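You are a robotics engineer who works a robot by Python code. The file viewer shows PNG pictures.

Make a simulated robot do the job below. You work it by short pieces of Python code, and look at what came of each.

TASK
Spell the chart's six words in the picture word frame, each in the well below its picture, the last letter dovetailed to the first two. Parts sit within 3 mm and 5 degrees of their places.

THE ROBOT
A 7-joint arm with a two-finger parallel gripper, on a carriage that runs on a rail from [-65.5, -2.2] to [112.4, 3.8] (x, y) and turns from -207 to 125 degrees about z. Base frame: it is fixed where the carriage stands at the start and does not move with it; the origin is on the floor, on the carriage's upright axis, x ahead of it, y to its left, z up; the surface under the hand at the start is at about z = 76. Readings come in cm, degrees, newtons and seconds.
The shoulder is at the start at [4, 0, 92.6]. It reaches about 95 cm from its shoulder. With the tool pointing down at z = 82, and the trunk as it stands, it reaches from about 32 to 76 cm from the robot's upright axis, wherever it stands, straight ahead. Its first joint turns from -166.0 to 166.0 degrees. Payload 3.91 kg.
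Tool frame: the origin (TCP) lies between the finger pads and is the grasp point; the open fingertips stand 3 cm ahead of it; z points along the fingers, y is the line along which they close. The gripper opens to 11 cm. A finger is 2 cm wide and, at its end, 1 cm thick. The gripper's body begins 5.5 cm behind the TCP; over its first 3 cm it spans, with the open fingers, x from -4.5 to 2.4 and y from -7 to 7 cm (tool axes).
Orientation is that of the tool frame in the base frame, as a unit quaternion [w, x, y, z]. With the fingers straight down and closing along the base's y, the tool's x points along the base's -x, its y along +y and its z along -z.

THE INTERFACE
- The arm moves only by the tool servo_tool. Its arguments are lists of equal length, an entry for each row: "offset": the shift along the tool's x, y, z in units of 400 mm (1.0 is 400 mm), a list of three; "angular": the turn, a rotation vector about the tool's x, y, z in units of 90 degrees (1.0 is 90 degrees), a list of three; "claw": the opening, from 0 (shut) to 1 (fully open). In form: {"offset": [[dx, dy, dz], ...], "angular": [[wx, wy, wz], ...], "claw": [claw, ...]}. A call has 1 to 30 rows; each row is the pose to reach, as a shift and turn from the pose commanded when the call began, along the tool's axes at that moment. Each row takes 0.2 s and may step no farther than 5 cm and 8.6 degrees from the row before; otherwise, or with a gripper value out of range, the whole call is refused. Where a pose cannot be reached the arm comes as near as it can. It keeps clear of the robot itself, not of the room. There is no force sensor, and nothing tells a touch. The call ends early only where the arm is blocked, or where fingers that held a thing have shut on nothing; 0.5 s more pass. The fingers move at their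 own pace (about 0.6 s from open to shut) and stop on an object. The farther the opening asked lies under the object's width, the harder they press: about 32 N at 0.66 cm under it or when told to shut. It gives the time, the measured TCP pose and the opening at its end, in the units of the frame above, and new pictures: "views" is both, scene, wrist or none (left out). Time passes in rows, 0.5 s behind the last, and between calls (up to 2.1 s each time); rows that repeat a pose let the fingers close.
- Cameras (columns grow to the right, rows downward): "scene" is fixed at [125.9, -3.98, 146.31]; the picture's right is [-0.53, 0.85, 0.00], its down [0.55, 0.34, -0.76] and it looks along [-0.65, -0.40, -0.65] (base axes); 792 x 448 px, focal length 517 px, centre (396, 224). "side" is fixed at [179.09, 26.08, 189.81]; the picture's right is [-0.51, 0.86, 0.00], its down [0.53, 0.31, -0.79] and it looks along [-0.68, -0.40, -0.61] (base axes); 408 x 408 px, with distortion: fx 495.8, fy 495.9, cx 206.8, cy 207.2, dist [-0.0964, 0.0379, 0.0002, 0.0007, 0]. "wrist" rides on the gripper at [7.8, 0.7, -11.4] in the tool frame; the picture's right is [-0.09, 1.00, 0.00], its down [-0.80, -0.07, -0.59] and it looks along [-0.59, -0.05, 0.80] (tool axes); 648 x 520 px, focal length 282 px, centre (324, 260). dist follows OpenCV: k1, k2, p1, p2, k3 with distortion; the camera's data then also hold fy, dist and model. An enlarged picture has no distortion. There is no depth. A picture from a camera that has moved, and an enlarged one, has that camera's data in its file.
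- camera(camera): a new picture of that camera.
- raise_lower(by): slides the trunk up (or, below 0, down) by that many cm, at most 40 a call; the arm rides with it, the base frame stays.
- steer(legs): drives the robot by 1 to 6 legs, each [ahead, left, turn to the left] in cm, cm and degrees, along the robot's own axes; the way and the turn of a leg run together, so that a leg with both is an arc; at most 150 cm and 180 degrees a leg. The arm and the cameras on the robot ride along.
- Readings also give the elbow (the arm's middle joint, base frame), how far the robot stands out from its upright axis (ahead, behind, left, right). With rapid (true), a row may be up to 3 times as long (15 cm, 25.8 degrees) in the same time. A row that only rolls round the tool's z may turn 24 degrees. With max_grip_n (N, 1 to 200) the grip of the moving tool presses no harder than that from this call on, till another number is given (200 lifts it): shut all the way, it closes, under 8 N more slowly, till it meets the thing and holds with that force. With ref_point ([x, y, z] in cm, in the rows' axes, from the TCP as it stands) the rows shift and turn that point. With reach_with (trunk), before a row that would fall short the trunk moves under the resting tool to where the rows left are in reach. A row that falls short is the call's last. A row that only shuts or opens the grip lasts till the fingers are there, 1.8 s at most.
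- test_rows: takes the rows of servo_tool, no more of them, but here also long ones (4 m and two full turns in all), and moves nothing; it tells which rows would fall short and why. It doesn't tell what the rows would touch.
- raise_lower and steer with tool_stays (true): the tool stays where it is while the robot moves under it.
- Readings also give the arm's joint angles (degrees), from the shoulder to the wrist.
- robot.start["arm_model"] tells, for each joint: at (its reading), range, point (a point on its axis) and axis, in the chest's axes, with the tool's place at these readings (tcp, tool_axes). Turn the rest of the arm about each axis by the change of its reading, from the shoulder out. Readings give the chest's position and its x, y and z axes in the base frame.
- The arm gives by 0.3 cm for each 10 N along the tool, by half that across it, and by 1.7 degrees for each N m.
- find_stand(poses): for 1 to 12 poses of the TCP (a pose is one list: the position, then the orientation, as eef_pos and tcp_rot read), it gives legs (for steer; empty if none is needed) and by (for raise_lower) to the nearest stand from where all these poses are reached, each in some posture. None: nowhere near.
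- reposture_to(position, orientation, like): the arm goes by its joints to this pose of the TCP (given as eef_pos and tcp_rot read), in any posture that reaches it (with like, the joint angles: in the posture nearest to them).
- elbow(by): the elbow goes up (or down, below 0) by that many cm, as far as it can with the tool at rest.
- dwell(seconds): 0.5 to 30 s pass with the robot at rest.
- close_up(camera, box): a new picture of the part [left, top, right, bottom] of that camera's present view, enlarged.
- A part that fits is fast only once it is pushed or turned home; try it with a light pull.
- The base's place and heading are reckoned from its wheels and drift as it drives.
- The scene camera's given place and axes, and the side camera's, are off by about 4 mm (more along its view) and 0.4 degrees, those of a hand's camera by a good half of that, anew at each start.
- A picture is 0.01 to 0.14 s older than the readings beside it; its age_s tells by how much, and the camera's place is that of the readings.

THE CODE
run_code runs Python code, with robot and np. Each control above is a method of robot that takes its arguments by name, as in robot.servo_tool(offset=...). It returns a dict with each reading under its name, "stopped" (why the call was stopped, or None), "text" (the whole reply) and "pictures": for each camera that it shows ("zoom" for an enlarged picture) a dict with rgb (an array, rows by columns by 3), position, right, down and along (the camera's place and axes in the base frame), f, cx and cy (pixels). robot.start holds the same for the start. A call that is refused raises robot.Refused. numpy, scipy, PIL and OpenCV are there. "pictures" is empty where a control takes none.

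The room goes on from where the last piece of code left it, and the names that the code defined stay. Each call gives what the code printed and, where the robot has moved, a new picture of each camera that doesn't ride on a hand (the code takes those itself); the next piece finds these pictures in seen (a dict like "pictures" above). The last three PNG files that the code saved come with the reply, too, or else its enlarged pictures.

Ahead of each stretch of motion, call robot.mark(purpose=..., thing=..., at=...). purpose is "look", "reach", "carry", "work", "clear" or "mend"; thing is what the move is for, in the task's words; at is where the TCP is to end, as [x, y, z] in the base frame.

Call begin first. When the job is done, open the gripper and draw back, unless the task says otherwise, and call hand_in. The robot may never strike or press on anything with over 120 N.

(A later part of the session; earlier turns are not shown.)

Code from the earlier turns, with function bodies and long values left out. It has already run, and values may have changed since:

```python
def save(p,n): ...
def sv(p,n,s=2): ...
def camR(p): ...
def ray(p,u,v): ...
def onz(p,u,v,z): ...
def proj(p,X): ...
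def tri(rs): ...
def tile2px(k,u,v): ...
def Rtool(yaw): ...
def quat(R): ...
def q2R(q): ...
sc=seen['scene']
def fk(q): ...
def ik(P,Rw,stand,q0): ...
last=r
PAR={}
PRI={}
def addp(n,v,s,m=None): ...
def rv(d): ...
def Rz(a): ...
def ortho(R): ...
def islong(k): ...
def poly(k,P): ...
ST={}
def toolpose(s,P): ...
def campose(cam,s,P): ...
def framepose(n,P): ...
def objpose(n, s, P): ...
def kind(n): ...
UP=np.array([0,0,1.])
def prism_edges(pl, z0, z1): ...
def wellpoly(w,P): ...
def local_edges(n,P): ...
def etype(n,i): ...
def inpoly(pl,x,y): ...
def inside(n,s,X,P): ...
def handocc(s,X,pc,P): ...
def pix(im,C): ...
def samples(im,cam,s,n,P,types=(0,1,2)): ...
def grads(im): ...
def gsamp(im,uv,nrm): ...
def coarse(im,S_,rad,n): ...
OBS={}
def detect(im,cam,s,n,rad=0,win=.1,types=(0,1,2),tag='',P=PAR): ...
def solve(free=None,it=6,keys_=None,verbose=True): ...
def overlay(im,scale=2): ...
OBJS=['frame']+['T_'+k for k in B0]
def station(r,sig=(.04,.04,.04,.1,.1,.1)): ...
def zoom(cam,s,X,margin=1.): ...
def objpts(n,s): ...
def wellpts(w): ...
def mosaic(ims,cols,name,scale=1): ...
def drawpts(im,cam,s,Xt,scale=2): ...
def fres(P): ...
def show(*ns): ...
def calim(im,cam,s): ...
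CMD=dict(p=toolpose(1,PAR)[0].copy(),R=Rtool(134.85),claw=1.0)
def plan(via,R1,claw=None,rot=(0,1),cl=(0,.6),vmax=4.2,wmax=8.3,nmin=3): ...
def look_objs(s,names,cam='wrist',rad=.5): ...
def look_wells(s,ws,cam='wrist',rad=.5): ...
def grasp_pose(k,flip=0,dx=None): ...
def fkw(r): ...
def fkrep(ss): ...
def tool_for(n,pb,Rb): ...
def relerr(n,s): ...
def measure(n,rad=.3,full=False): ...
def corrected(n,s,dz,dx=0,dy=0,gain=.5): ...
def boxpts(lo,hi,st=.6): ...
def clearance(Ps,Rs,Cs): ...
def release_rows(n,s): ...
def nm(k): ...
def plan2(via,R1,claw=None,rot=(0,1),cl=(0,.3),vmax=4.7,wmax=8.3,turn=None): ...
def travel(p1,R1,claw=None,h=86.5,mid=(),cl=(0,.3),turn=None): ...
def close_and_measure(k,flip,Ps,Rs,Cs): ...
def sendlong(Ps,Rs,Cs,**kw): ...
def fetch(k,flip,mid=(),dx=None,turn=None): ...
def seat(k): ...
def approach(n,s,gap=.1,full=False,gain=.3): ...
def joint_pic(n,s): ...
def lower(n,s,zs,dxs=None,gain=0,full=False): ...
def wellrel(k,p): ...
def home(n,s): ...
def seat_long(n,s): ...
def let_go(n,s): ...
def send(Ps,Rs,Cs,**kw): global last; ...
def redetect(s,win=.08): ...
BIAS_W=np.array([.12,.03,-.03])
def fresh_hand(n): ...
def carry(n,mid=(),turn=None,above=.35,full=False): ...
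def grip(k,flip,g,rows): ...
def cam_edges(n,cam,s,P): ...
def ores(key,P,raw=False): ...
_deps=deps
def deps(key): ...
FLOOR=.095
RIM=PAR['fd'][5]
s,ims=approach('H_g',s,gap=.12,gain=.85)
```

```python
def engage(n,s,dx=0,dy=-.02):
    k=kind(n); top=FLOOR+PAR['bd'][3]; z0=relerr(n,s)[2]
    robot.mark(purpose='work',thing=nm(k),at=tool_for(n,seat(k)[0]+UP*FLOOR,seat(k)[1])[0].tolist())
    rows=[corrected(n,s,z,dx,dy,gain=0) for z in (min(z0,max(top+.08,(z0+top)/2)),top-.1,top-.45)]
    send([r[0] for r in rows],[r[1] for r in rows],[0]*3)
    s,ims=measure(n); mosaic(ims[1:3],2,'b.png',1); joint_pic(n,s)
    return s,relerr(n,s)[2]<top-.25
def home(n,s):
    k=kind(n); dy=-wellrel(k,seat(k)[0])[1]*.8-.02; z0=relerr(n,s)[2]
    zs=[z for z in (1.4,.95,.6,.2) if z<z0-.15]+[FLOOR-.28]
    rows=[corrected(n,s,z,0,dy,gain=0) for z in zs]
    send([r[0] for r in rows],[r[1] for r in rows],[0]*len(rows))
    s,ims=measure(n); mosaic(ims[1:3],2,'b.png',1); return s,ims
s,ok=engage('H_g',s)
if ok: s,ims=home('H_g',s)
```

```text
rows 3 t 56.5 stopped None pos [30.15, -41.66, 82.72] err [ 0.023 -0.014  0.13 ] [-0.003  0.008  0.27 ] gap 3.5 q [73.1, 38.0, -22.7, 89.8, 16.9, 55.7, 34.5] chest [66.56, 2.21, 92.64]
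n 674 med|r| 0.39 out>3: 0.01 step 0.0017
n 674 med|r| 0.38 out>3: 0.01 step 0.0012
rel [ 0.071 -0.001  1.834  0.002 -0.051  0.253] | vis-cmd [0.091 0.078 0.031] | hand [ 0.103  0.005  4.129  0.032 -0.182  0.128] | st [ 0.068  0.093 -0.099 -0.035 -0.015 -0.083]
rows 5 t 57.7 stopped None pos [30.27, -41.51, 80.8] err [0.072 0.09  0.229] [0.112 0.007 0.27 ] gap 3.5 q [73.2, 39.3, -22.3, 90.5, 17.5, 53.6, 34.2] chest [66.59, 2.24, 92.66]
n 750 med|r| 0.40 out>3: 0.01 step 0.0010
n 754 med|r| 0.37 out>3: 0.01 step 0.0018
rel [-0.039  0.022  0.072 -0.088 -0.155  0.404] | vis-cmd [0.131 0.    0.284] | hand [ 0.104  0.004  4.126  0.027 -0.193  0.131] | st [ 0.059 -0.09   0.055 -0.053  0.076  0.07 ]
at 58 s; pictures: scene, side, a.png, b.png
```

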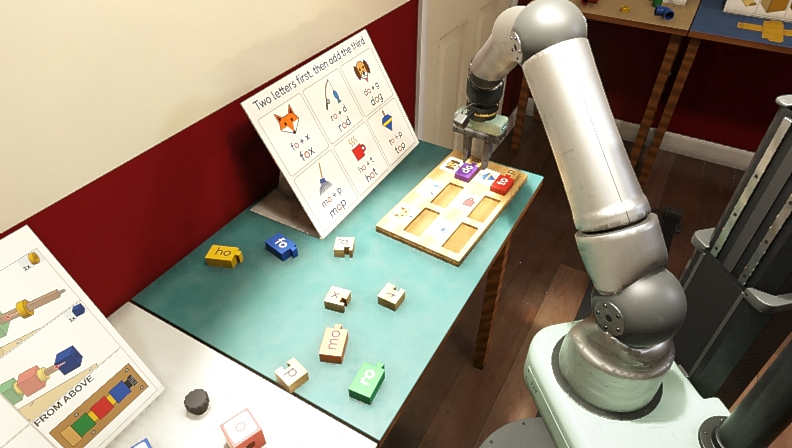

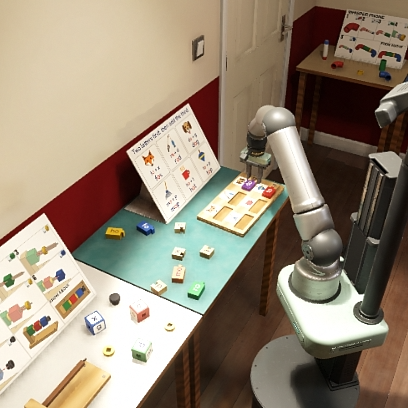

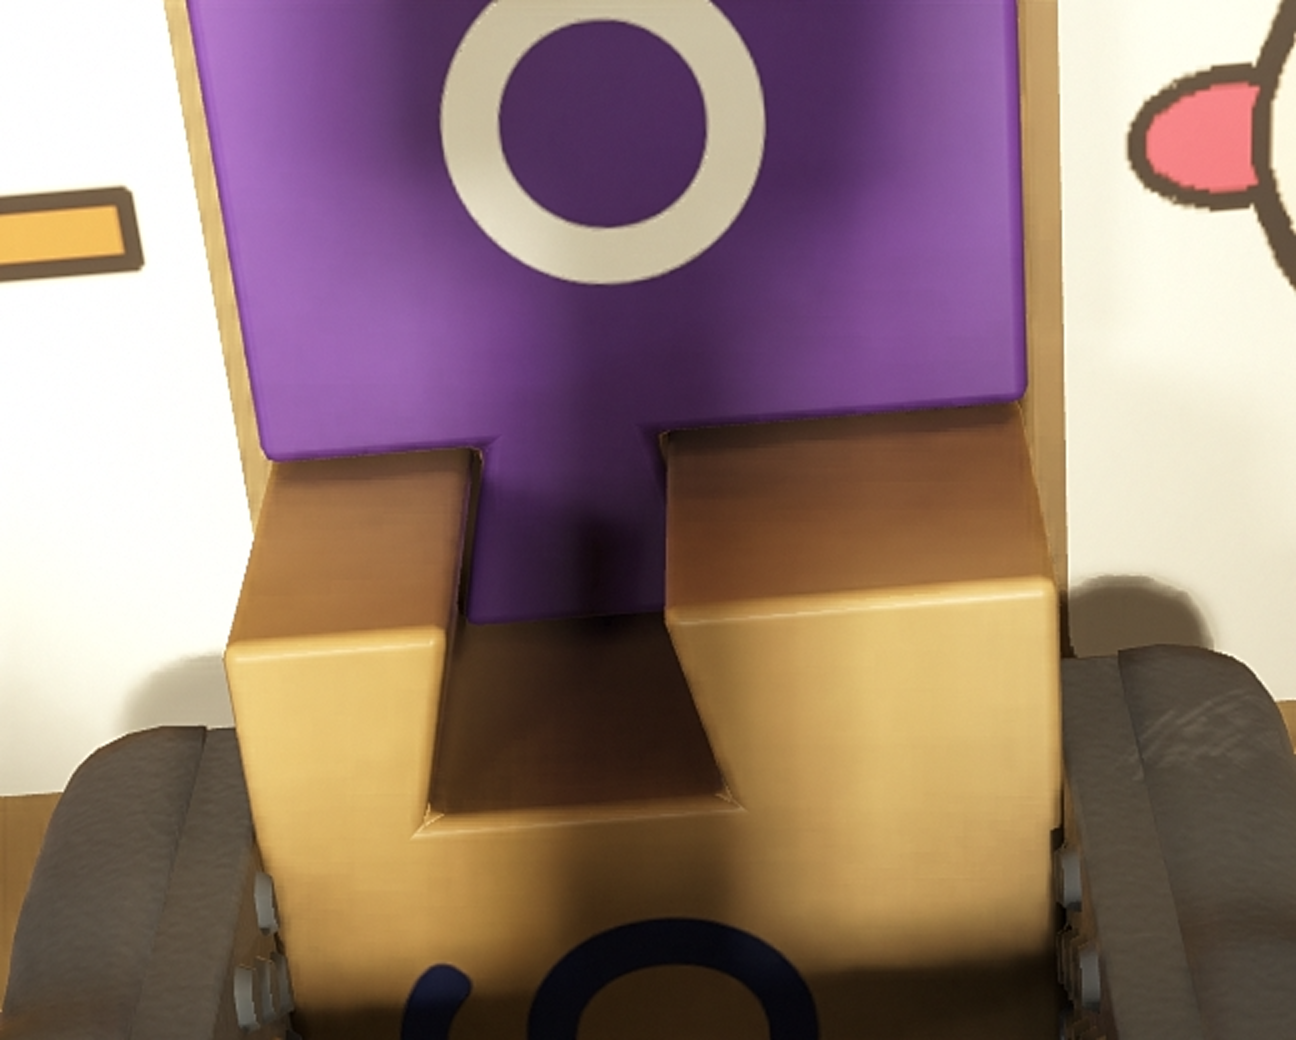

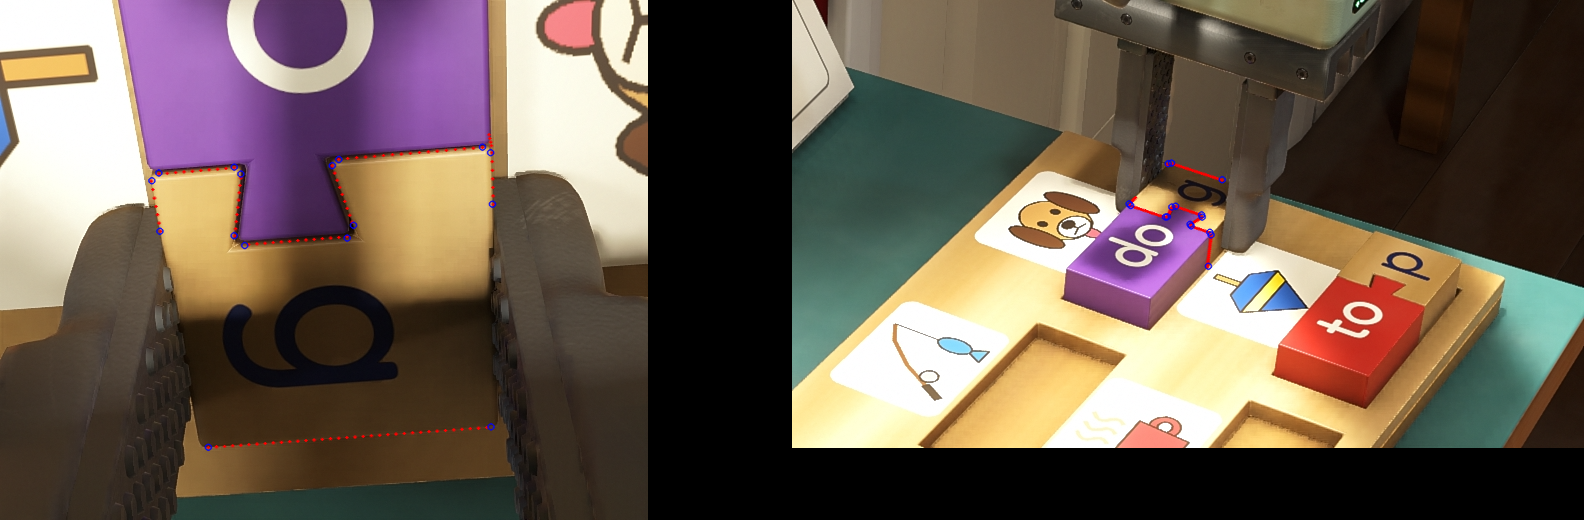

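```python
def grip(k,flip,g,rows):
    robot.mark(purpose='reach',thing=nm(k),at=g.tolist())
    s,n=close_and_measure(k,flip,*rows); PRI[n][1][3:]=.2; PRI['st%d'%s][1][:3]=.1
    near=[m for m in OBJS if m[0]=='T' and np.linalg.norm(PAR[m][:2]-g[:2])<18]
    ims=look_objs(s,[n],rad=.35)+look_objs(s,[n],cam='scene',rad=.35)+look_objs(s,near,rad=.35)
    solve([n,'st%d'%s],verbose=False); redetect(s,.12); solve([n,'st%d'%s],verbose=False); redetect(s); solve([n,'st%d'%s]); show(n,'st%d'%s); print('vis-cmd',toolpose(s,PAR)[0]-CMD['p'])
    mosaic(ims[:2],2,'a.png',1); assert 3.3<last['finger_gap']<3.7 and abs(PAR[n][2]-4.2)<.3; return s,n
s,ims=let_go('H_g',s)
BIAS=BIAS_T=np.array([.07,.06,.1]); BIAS_W=np.array([.15,.08,0])
g,rows=fetch('ro',180)
s,n=grip('ro',180,g,rows)
s,ims=carry(n)
```

```text
rows 1 t 58.5 stopped None pos [30.23, -41.62, 80.85] err [ 0.032 -0.02   0.075] [-0.002  0.008 -0.074] gap 5.48 q [73.2, 39.3, -22.4, 90.6, 17.5, 53.6, 34.4] chest [66.56, 2.21, 92.64]
n 662 med|r| 0.42 out>3: 0.02 step 0.0018
W_do rel [-0.03   0.033  0.088 -0.01  -0.011  0.059]
W_g rel [-0.059  0.022  0.083 -0.003 -0.009  0.392]
chart clearance (np.float64(13.18), 0) rows 21
every row is in reach
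rows 22 t 64.0 stopped None pos [90.97, -30.66, 79.78] err [-0.003  0.113 -0.037] [ 0.    -0.     0.053] gap 3.48 q [12.2, 15.7, 3.0, 130.6, -1.1, 33.7, 118.6] chest [66.56, 2.2, 92.65]
n 76 med|r| 0.26 out>3: 0.00 step 0.0009
H_ro [ 0.169  0.002  4.065 -0.048 -0.015 -0.064] +- [0.011 0.006 0.017 0.157 0.169 0.084]
st26 [ 0.084 -0.065  0.037 -0.004  0.008  0.031] +- [0.012 0.012 0.023 0.084 0.086 0.055]
vis-cmd [0.081 0.048 0.   ]
chart clearance (np.float64(13.04), 16) rows 17
every row is in reach
rows 17 t 67.7 stopped None pos [45.05, -41.82, 81.87] err [-0.208  0.106 -0.039] [-0.049 -0.098  0.184] gap 3.48 q [59.1, 26.9, -20.0, 109.6, 12.7, 45.7, 49.9] chest [66.56, 2.2, 92.64]
n 228 med|r| 0.34 out>3: 0.00 step 0.0006
n 228 med|r| 0.32 out>3: 0.00 step 0.0004
rel [ 0.084  0.059  1.107 -0.023 -0.057  0.286] | vis-cmd [ 0.062  0.019 -0.07 ] | hand [ 0.163 -0.003  4.075  0.009 -0.196 -0.158] | st [ 0.27  -0.087 -0.031  0.013 -0.025  0.007]
at 68 s; pictures: scene, side, c.png, a.png, b.png
```

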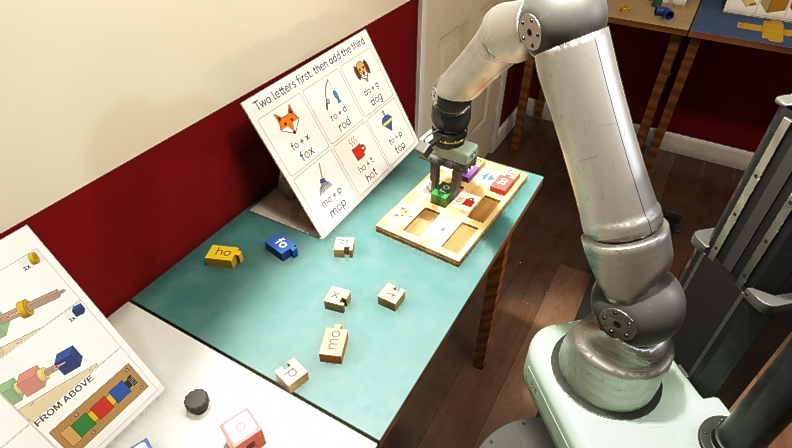

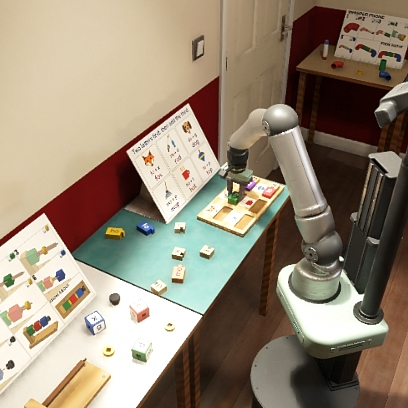

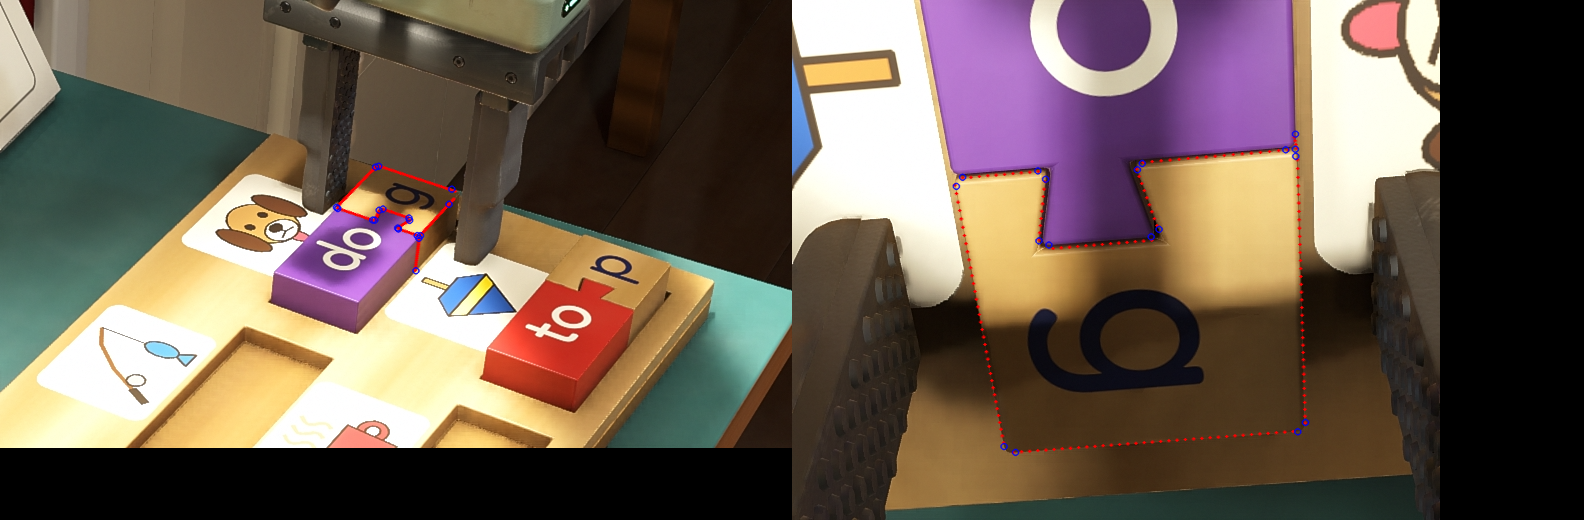

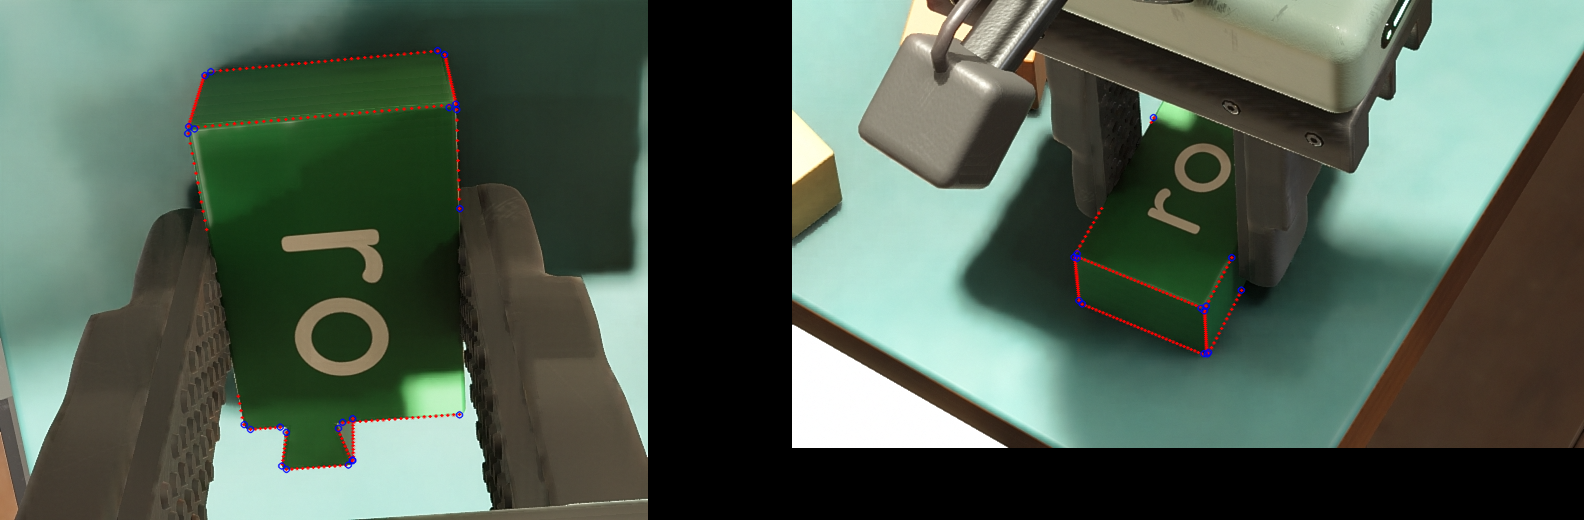

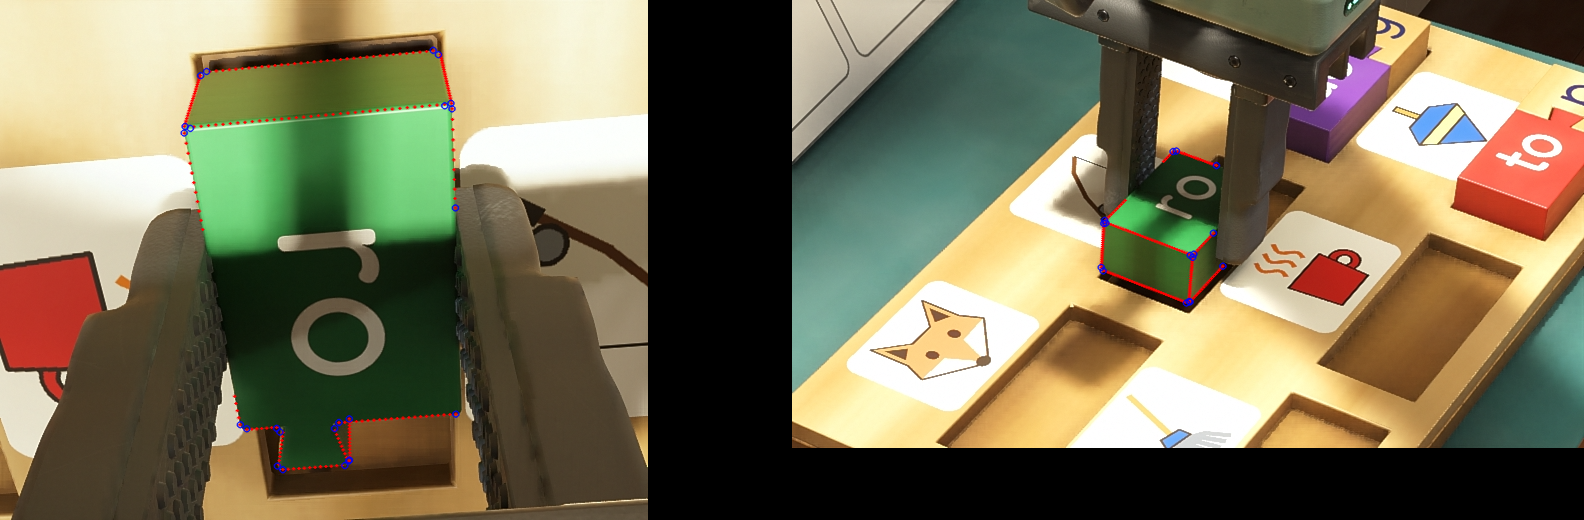

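```python
fkrep([s])
def seat_long(n,s,dy=-.02):
    z0=relerr(n,s)[2]
    rows=[corrected(n,s,z,dx,dy,gain=.3) for z,dx in zip([max(RIM+.15,(z0+RIM)/2),RIM-.03,.5,.25,.03],[.03,.03,-.01,-.04,-.04])]
    send([r[0] for r in rows],[r[1] for r in rows],[0]*len(rows))
    s,ims=measure(n); mosaic(ims[1:3],2,'b.png',1); return s,ims
s,ims=seat_long(n,s); fkrep([s])
```

```text
27 read-fk [-0.185  0.126  0.004] vis-fk [ 0.085  0.038 -0.027] [0.021 0.037 0.028]
rows 5 t 69.0 stopped None pos [45.39, -41.87, 80.89] err [ 0.008 -0.022  0.058] [-0.155  0.035  0.156] gap 3.48 q [59.3, 27.7, -19.7, 110.2, 13.2, 44.3, 49.6] chest [66.56, 2.2, 92.64]
n 260 med|r| 0.35 out>3: 0.00 step 0.0011
n 262 med|r| 0.34 out>3: 0.00 step 0.0004
rel [-0.016 -0.001  0.166  0.109 -0.116  0.202] | vis-cmd [0.047 0.007 0.067] | hand [ 0.163 -0.002  4.075 -0.031 -0.142 -0.145] | st [ 0.039  0.029  0.009  0.036 -0.026  0.051]
28 read-fk [ 0.076  0.009 -0.015] vis-fk [ 0.115  0.038 -0.006] [-0.028  0.135  0.042]
at 69 s; pictures: scene, side, b.png
```

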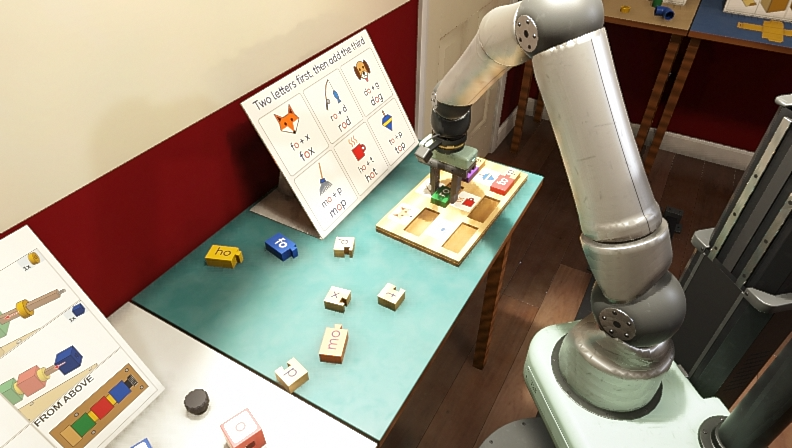

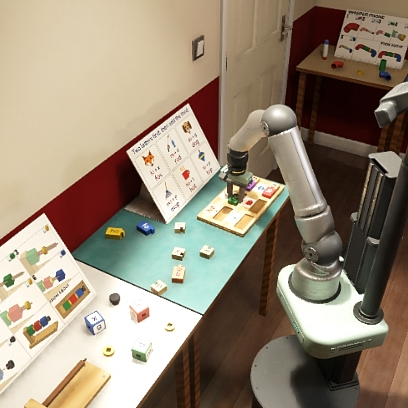

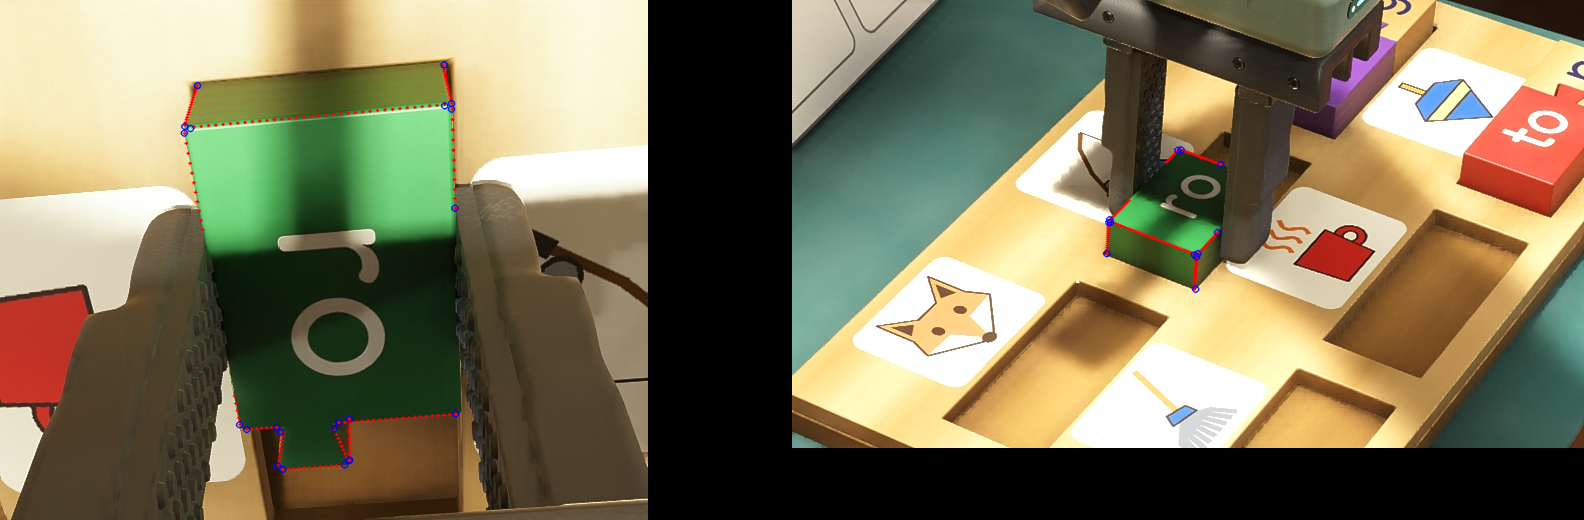

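```python
_station=station
def station(r,sig=(.06,.06,.06,.1,.1,.1)):
    s=_station(r,sig); ST[s]['p']=.25*ST[s]['p']+.75*(fkw(r)[0]+[.1,.05,-.02]); return s
s,ims=let_go(n,s)
BIAS=BIAS_T=np.array([.07,.06,.05]); BIAS_W=np.array([.09,.04,-.03])
g,rows=fetch('s1',180)
s,n=grip('s1',180,g,rows)
s,ims=carry(n,above=.3); joint_pic(n,s)
```

```text
rows 2 t 69.6 stopped None pos [45.47, -41.76, 80.68] err [ 0.074  0.09  -0.08 ] [-0.155  0.035  0.156] gap 5.51 q [59.2, 27.7, -19.7, 110.5, 13.2, 44.0, 49.6] chest [66.57, 2.2, 92.64]
n 224 med|r| 0.35 out>3: 0.00 step 0.0008
W_ro rel [-0.035 -0.05   0.064 -0.     0.009 -0.001]
chart clearance (np.float64(2.02), 12) rows 13
every row is in reach
rows 14 t 73.4 stopped None pos [68.83, -51.44, 79.85] err [ 0.237  0.024 -0.017] [-0.222 -0.056 -0.023] gap 3.54 q [38.9, 31.1, -8.8, 104.4, 6.5, 44.8, 55.5] chest [66.56, 2.2, 92.61]
n 100 med|r| 0.26 out>3: 0.00 step 0.0005
H_s1 [ 0.019 -0.002  4.123  0.05  -0.233  0.115] +- [0.011 0.007 0.02  0.144 0.167 0.129]
st30 [-0.005  0.061  0.008  0.013  0.021  0.089] +- [0.005 0.01  0.012 0.058 0.082 0.022]
vis-cmd [0.157 0.115 0.021]
chart clearance (np.float64(2.8), 0) rows 13
every row is in reach
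rows 13 t 76.4 stopped None pos [41.24, -41.76, 83.23] err [ 0.175 -0.012 -0.144] [0.166 0.002 0.35 ] gap 3.48 q [63.5, 28.3, -20.4, 104.5, 12.8, 49.7, 45.6] chest [66.56, 2.2, 92.64]
n 318 med|r| 0.35 out>3: 0.00 step 0.0009
n 318 med|r| 0.33 out>3: 0.00 step 0.0003
rel [-0.01   0.003  2.508 -0.359  0.018  0.279] | vis-cmd [ 0.091  0.024 -0.089] | hand [ 0.029 -0.     4.12   0.174 -0.235  0.183] | st [-0.025  0.044  0.019  0.068 -0.027 -0.003]
at 76 s; pictures: scene, side, c.png, b.png, a.png
```

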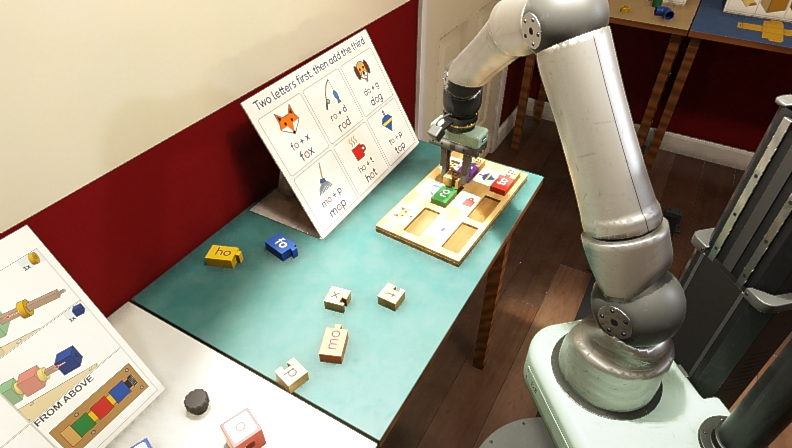

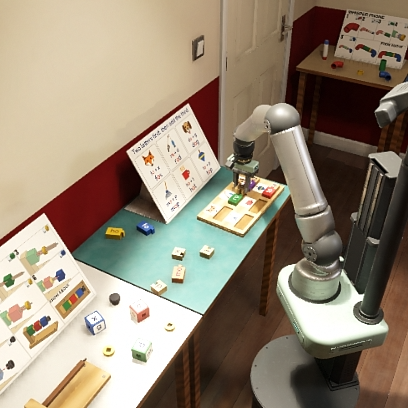

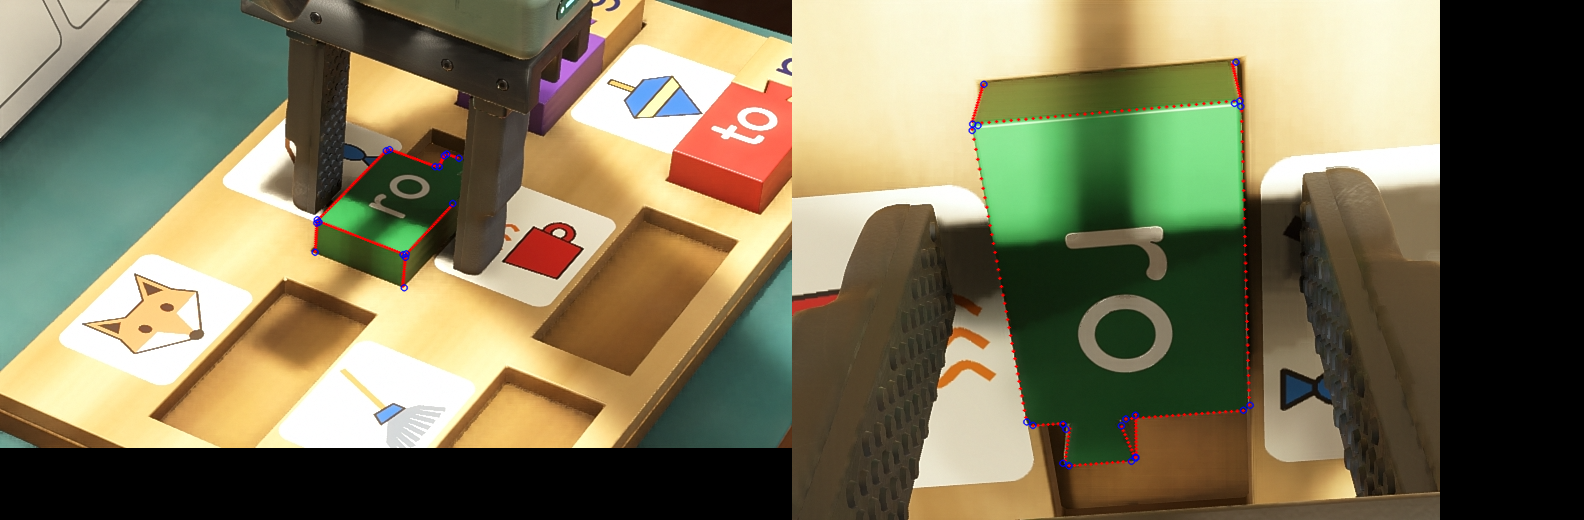

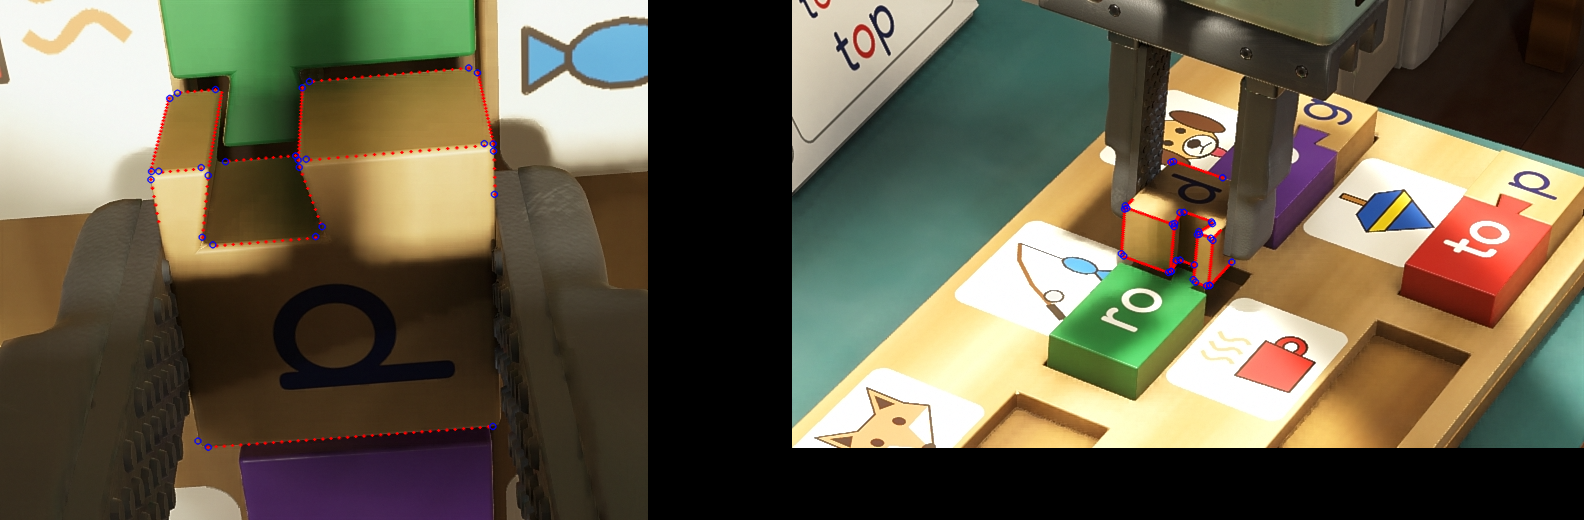

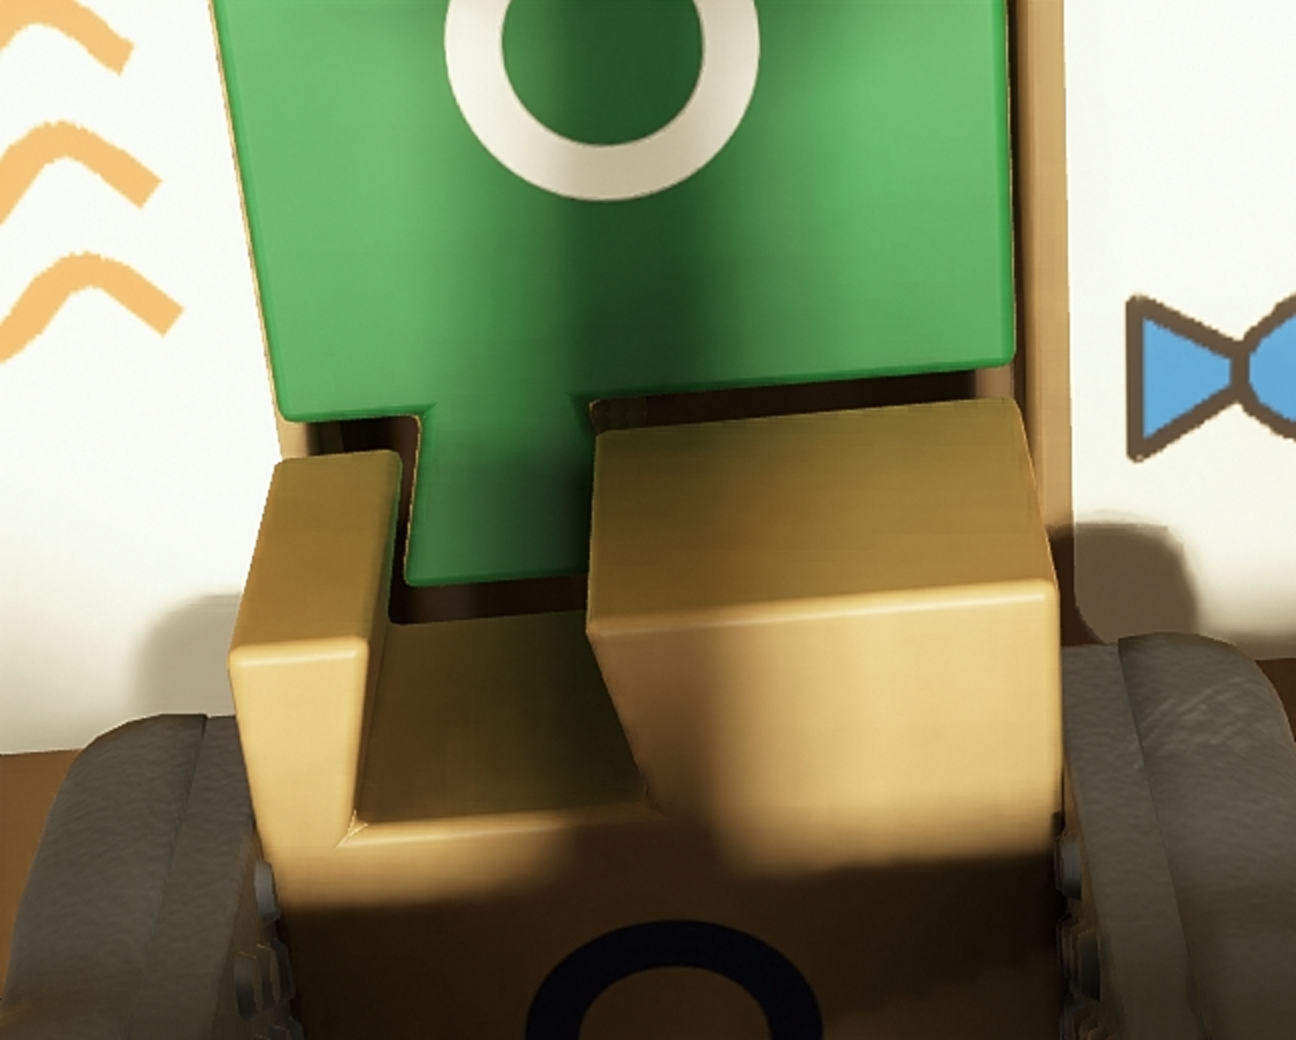

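```python
def home(n,s):
    k=kind(n); dy=-wellrel(k,seat(k)[0])[1]*.8-.01; z0=relerr(n,s)[2]
    zs=[z for z in (1.4,.95,.6,.2) if z<z0-.15]+[FLOOR-.28]
    rows=[corrected(n,s,z,0,dy,gain=0) for z in zs]
    send([r[0] for r in rows],[r[1] for r in rows],[0]*len(rows))
    s,ims=measure(n); mosaic(ims[1:3],2,'b.png',1); return s,ims
s,ok=engage(n,s,dx=-.01,dy=0)
if ok: s,ims=home(n,s)
```

```text
rows 3 t 77.3 stopped None pos [41.13, -41.77, 82.59] err [ 0.064 -0.024 -0.089] [ 0.165 -0.113  0.235] gap 3.48 q [63.6, 28.9, -20.3, 104.8, 13.1, 48.8, 45.3] chest [66.56, 2.2, 92.64]
n 388 med|r| 0.33 out>3: 0.00 step 0.0005
n 390 med|r| 0.30 out>3: 0.00 step 0.0013
rel [ 0.003  0.005  1.817 -0.332  0.077  0.233] | vis-cmd [ 0.074  0.021 -0.084] | hand [ 0.029  0.001  4.122  0.164 -0.291  0.168] | st [ 0.01   0.042 -0.006  0.05  -0.027  0.05 ]
rows 5 t 78.6 stopped None pos [41.21, -41.71, 80.78] err [0.142 0.061 0.102] [0.051 0.003 0.35 ] gap 3.48 q [64.0, 30.5, -19.8, 105.6, 14.0, 46.4, 44.5] chest [66.58, 2.22, 92.65]
n 444 med|r| 0.35 out>3: 0.01 step 0.0033
n 442 med|r| 0.33 out>3: 0.01 step 0.0008
rel [ 0.002  0.027  0.073 -0.128 -0.285  0.373] | vis-cmd [0.085 0.036 0.163] | hand [ 0.034  0.001  4.111  0.128 -0.349  0.16 ] | st [-0.021  0.004  0.019  0.001  0.164  0.069]
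at 79 s; pictures: scene, side, a.png, b.png
```

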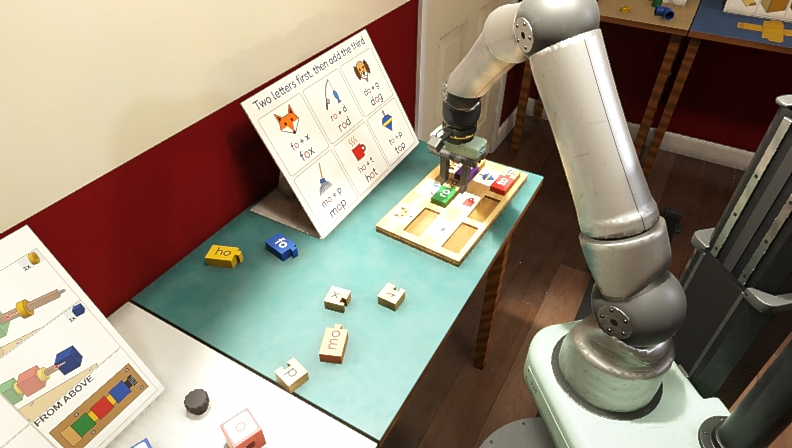

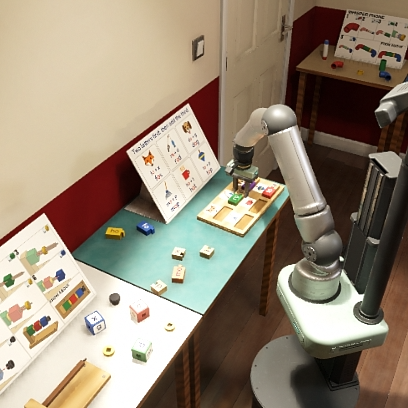

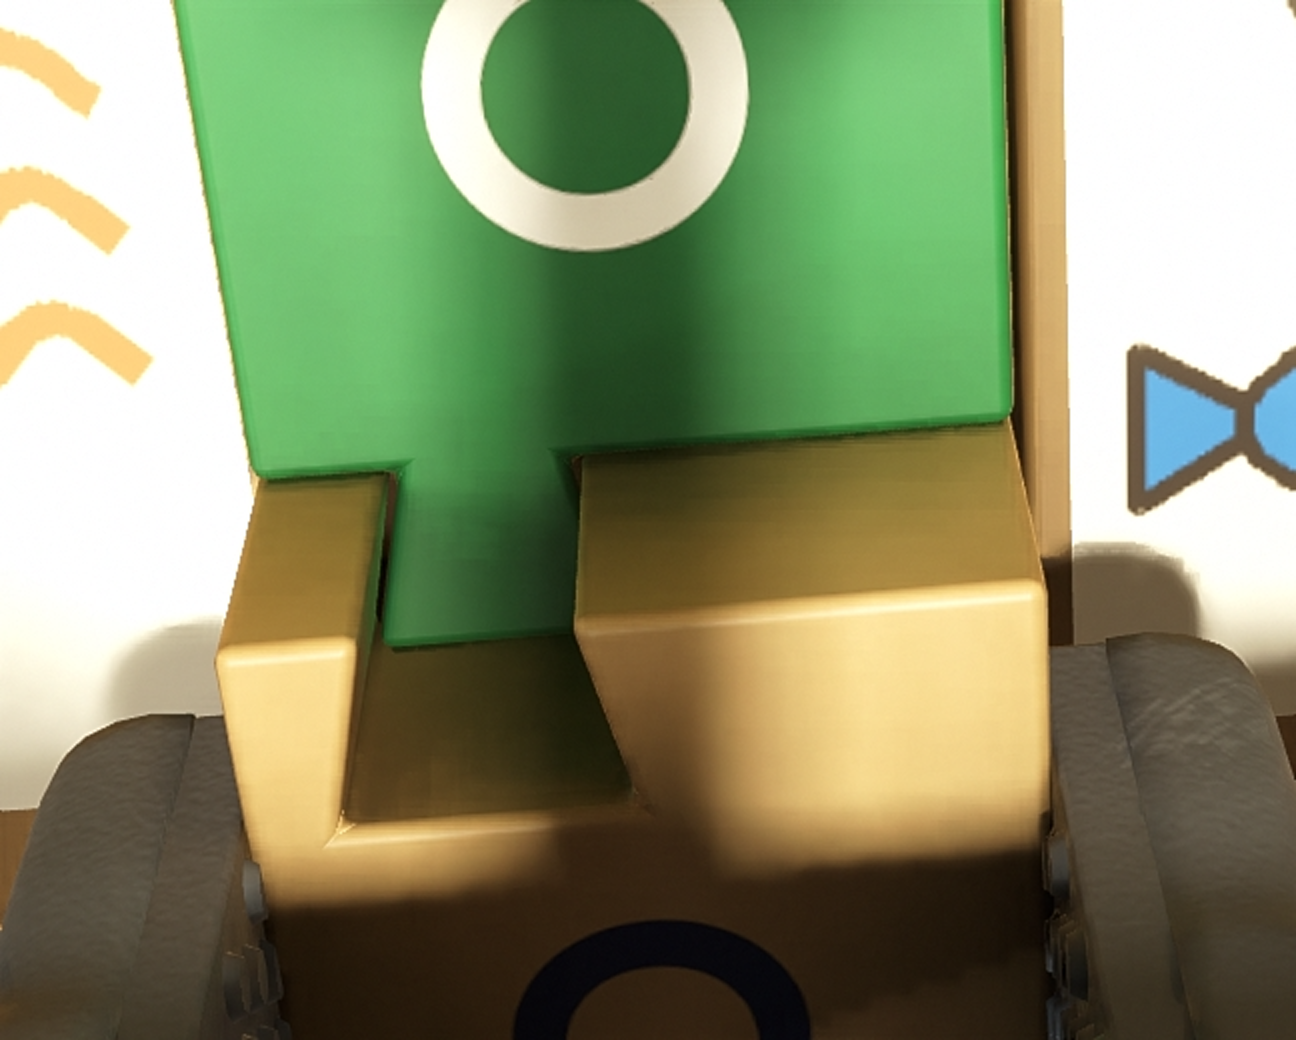

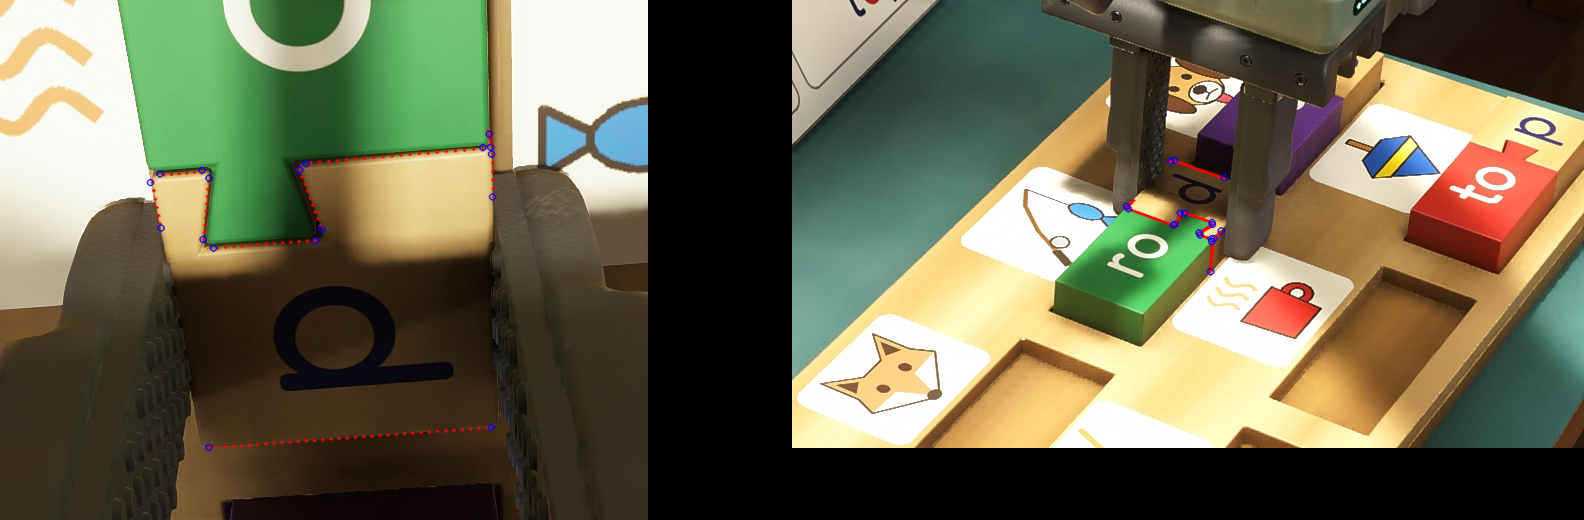

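```python
s,ims=let_go(n,s)
csc=calim(sc,'scene',0); print('table back edge',onz(csc,132,300,75.75),onz(csc,215,233,75.75))
g,rows=fetch('ho',0,mid=[(81,-49)],dx=.3)
s,n=grip('ho',0,g,rows)
BIAS_W=np.array([.08,0,-.03])
s,ims=carry(n,mid=[(78,-47)])
```

```text
rows 1 t 79.2 stopped None pos [41.02, -41.62, 80.88] err [-0.048  0.151  0.119] [ 0.168  0.116 -0.109] gap 5.5 q [63.9, 30.5, -20.0, 105.6, 14.1, 46.3, 45.0] chest [66.57, 2.21, 92.64]
n 370 med|r| 0.40 out>3: 0.01 step 0.0011
W_ro rel [-0.037 -0.049  0.074 -0.011  0.004  0.033]
W_s1 rel [-0.082  0.027  0.105  0.004 -0.003  0.383]
table back edge [ 98.983 -75.918  75.75 ] [ 78.433 -77.018  75.75 ]
chart clearance (np.float64(7.75), 16) rows 22
every row is in reach
rows 23 t 84.8 stopped None pos [83.16, -69.04, 79.83] err [ 0.15   0.182 -0.037] [-0.063 -0.096  0.051] gap 3.5 q [37.0, 59.7, 8.2, 49.7, -7.3, 71.0, -9.0] chest [66.56, 2.2, 92.59]
n 72 med|r| 0.33 out>3: 0.00 step 0.0006
H_ho [-0.401 -0.002  4.108  0.11   0.177 -0.028] +- [0.008 0.007 0.015 0.146 0.142 0.089]
st35 [-0.198 -0.018 -0.019  0.025  0.073  0.057] +- [0.019 0.018 0.023 0.095 0.09  0.084]
vis-cmd [-0.023  0.101 -0.046]
chart clearance (np.float64(7.08), 3) rows 20
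every row is in reach
rows 20 t 89.2 stopped None pos [45.27, -33.01, 81.98] err [ 0.009  0.061 -0.001] [-0.224 -0.048 -0.08 ] gap 3.5 q [90.6, 17.1, 10.1, 123.7, -4.3, 39.5, -121.5] chest [66.56, 2.2, 92.65]
n 756 med|r| 0.44 out>3: 0.01 step 0.0013
n 758 med|r| 0.43 out>3: 0.01 step 0.0005
rel [ 0.071  0.     1.194  0.275  0.14  -0.04 ] | vis-cmd [ 0.017  0.02  -0.024] | hand [-0.391 -0.001  4.106  0.116  0.057  0.035] | st [-0.047 -0.034 -0.033 -0.046  0.034  0.104]
at 89 s; pictures: scene, side, c.png, a.png, b.png
```

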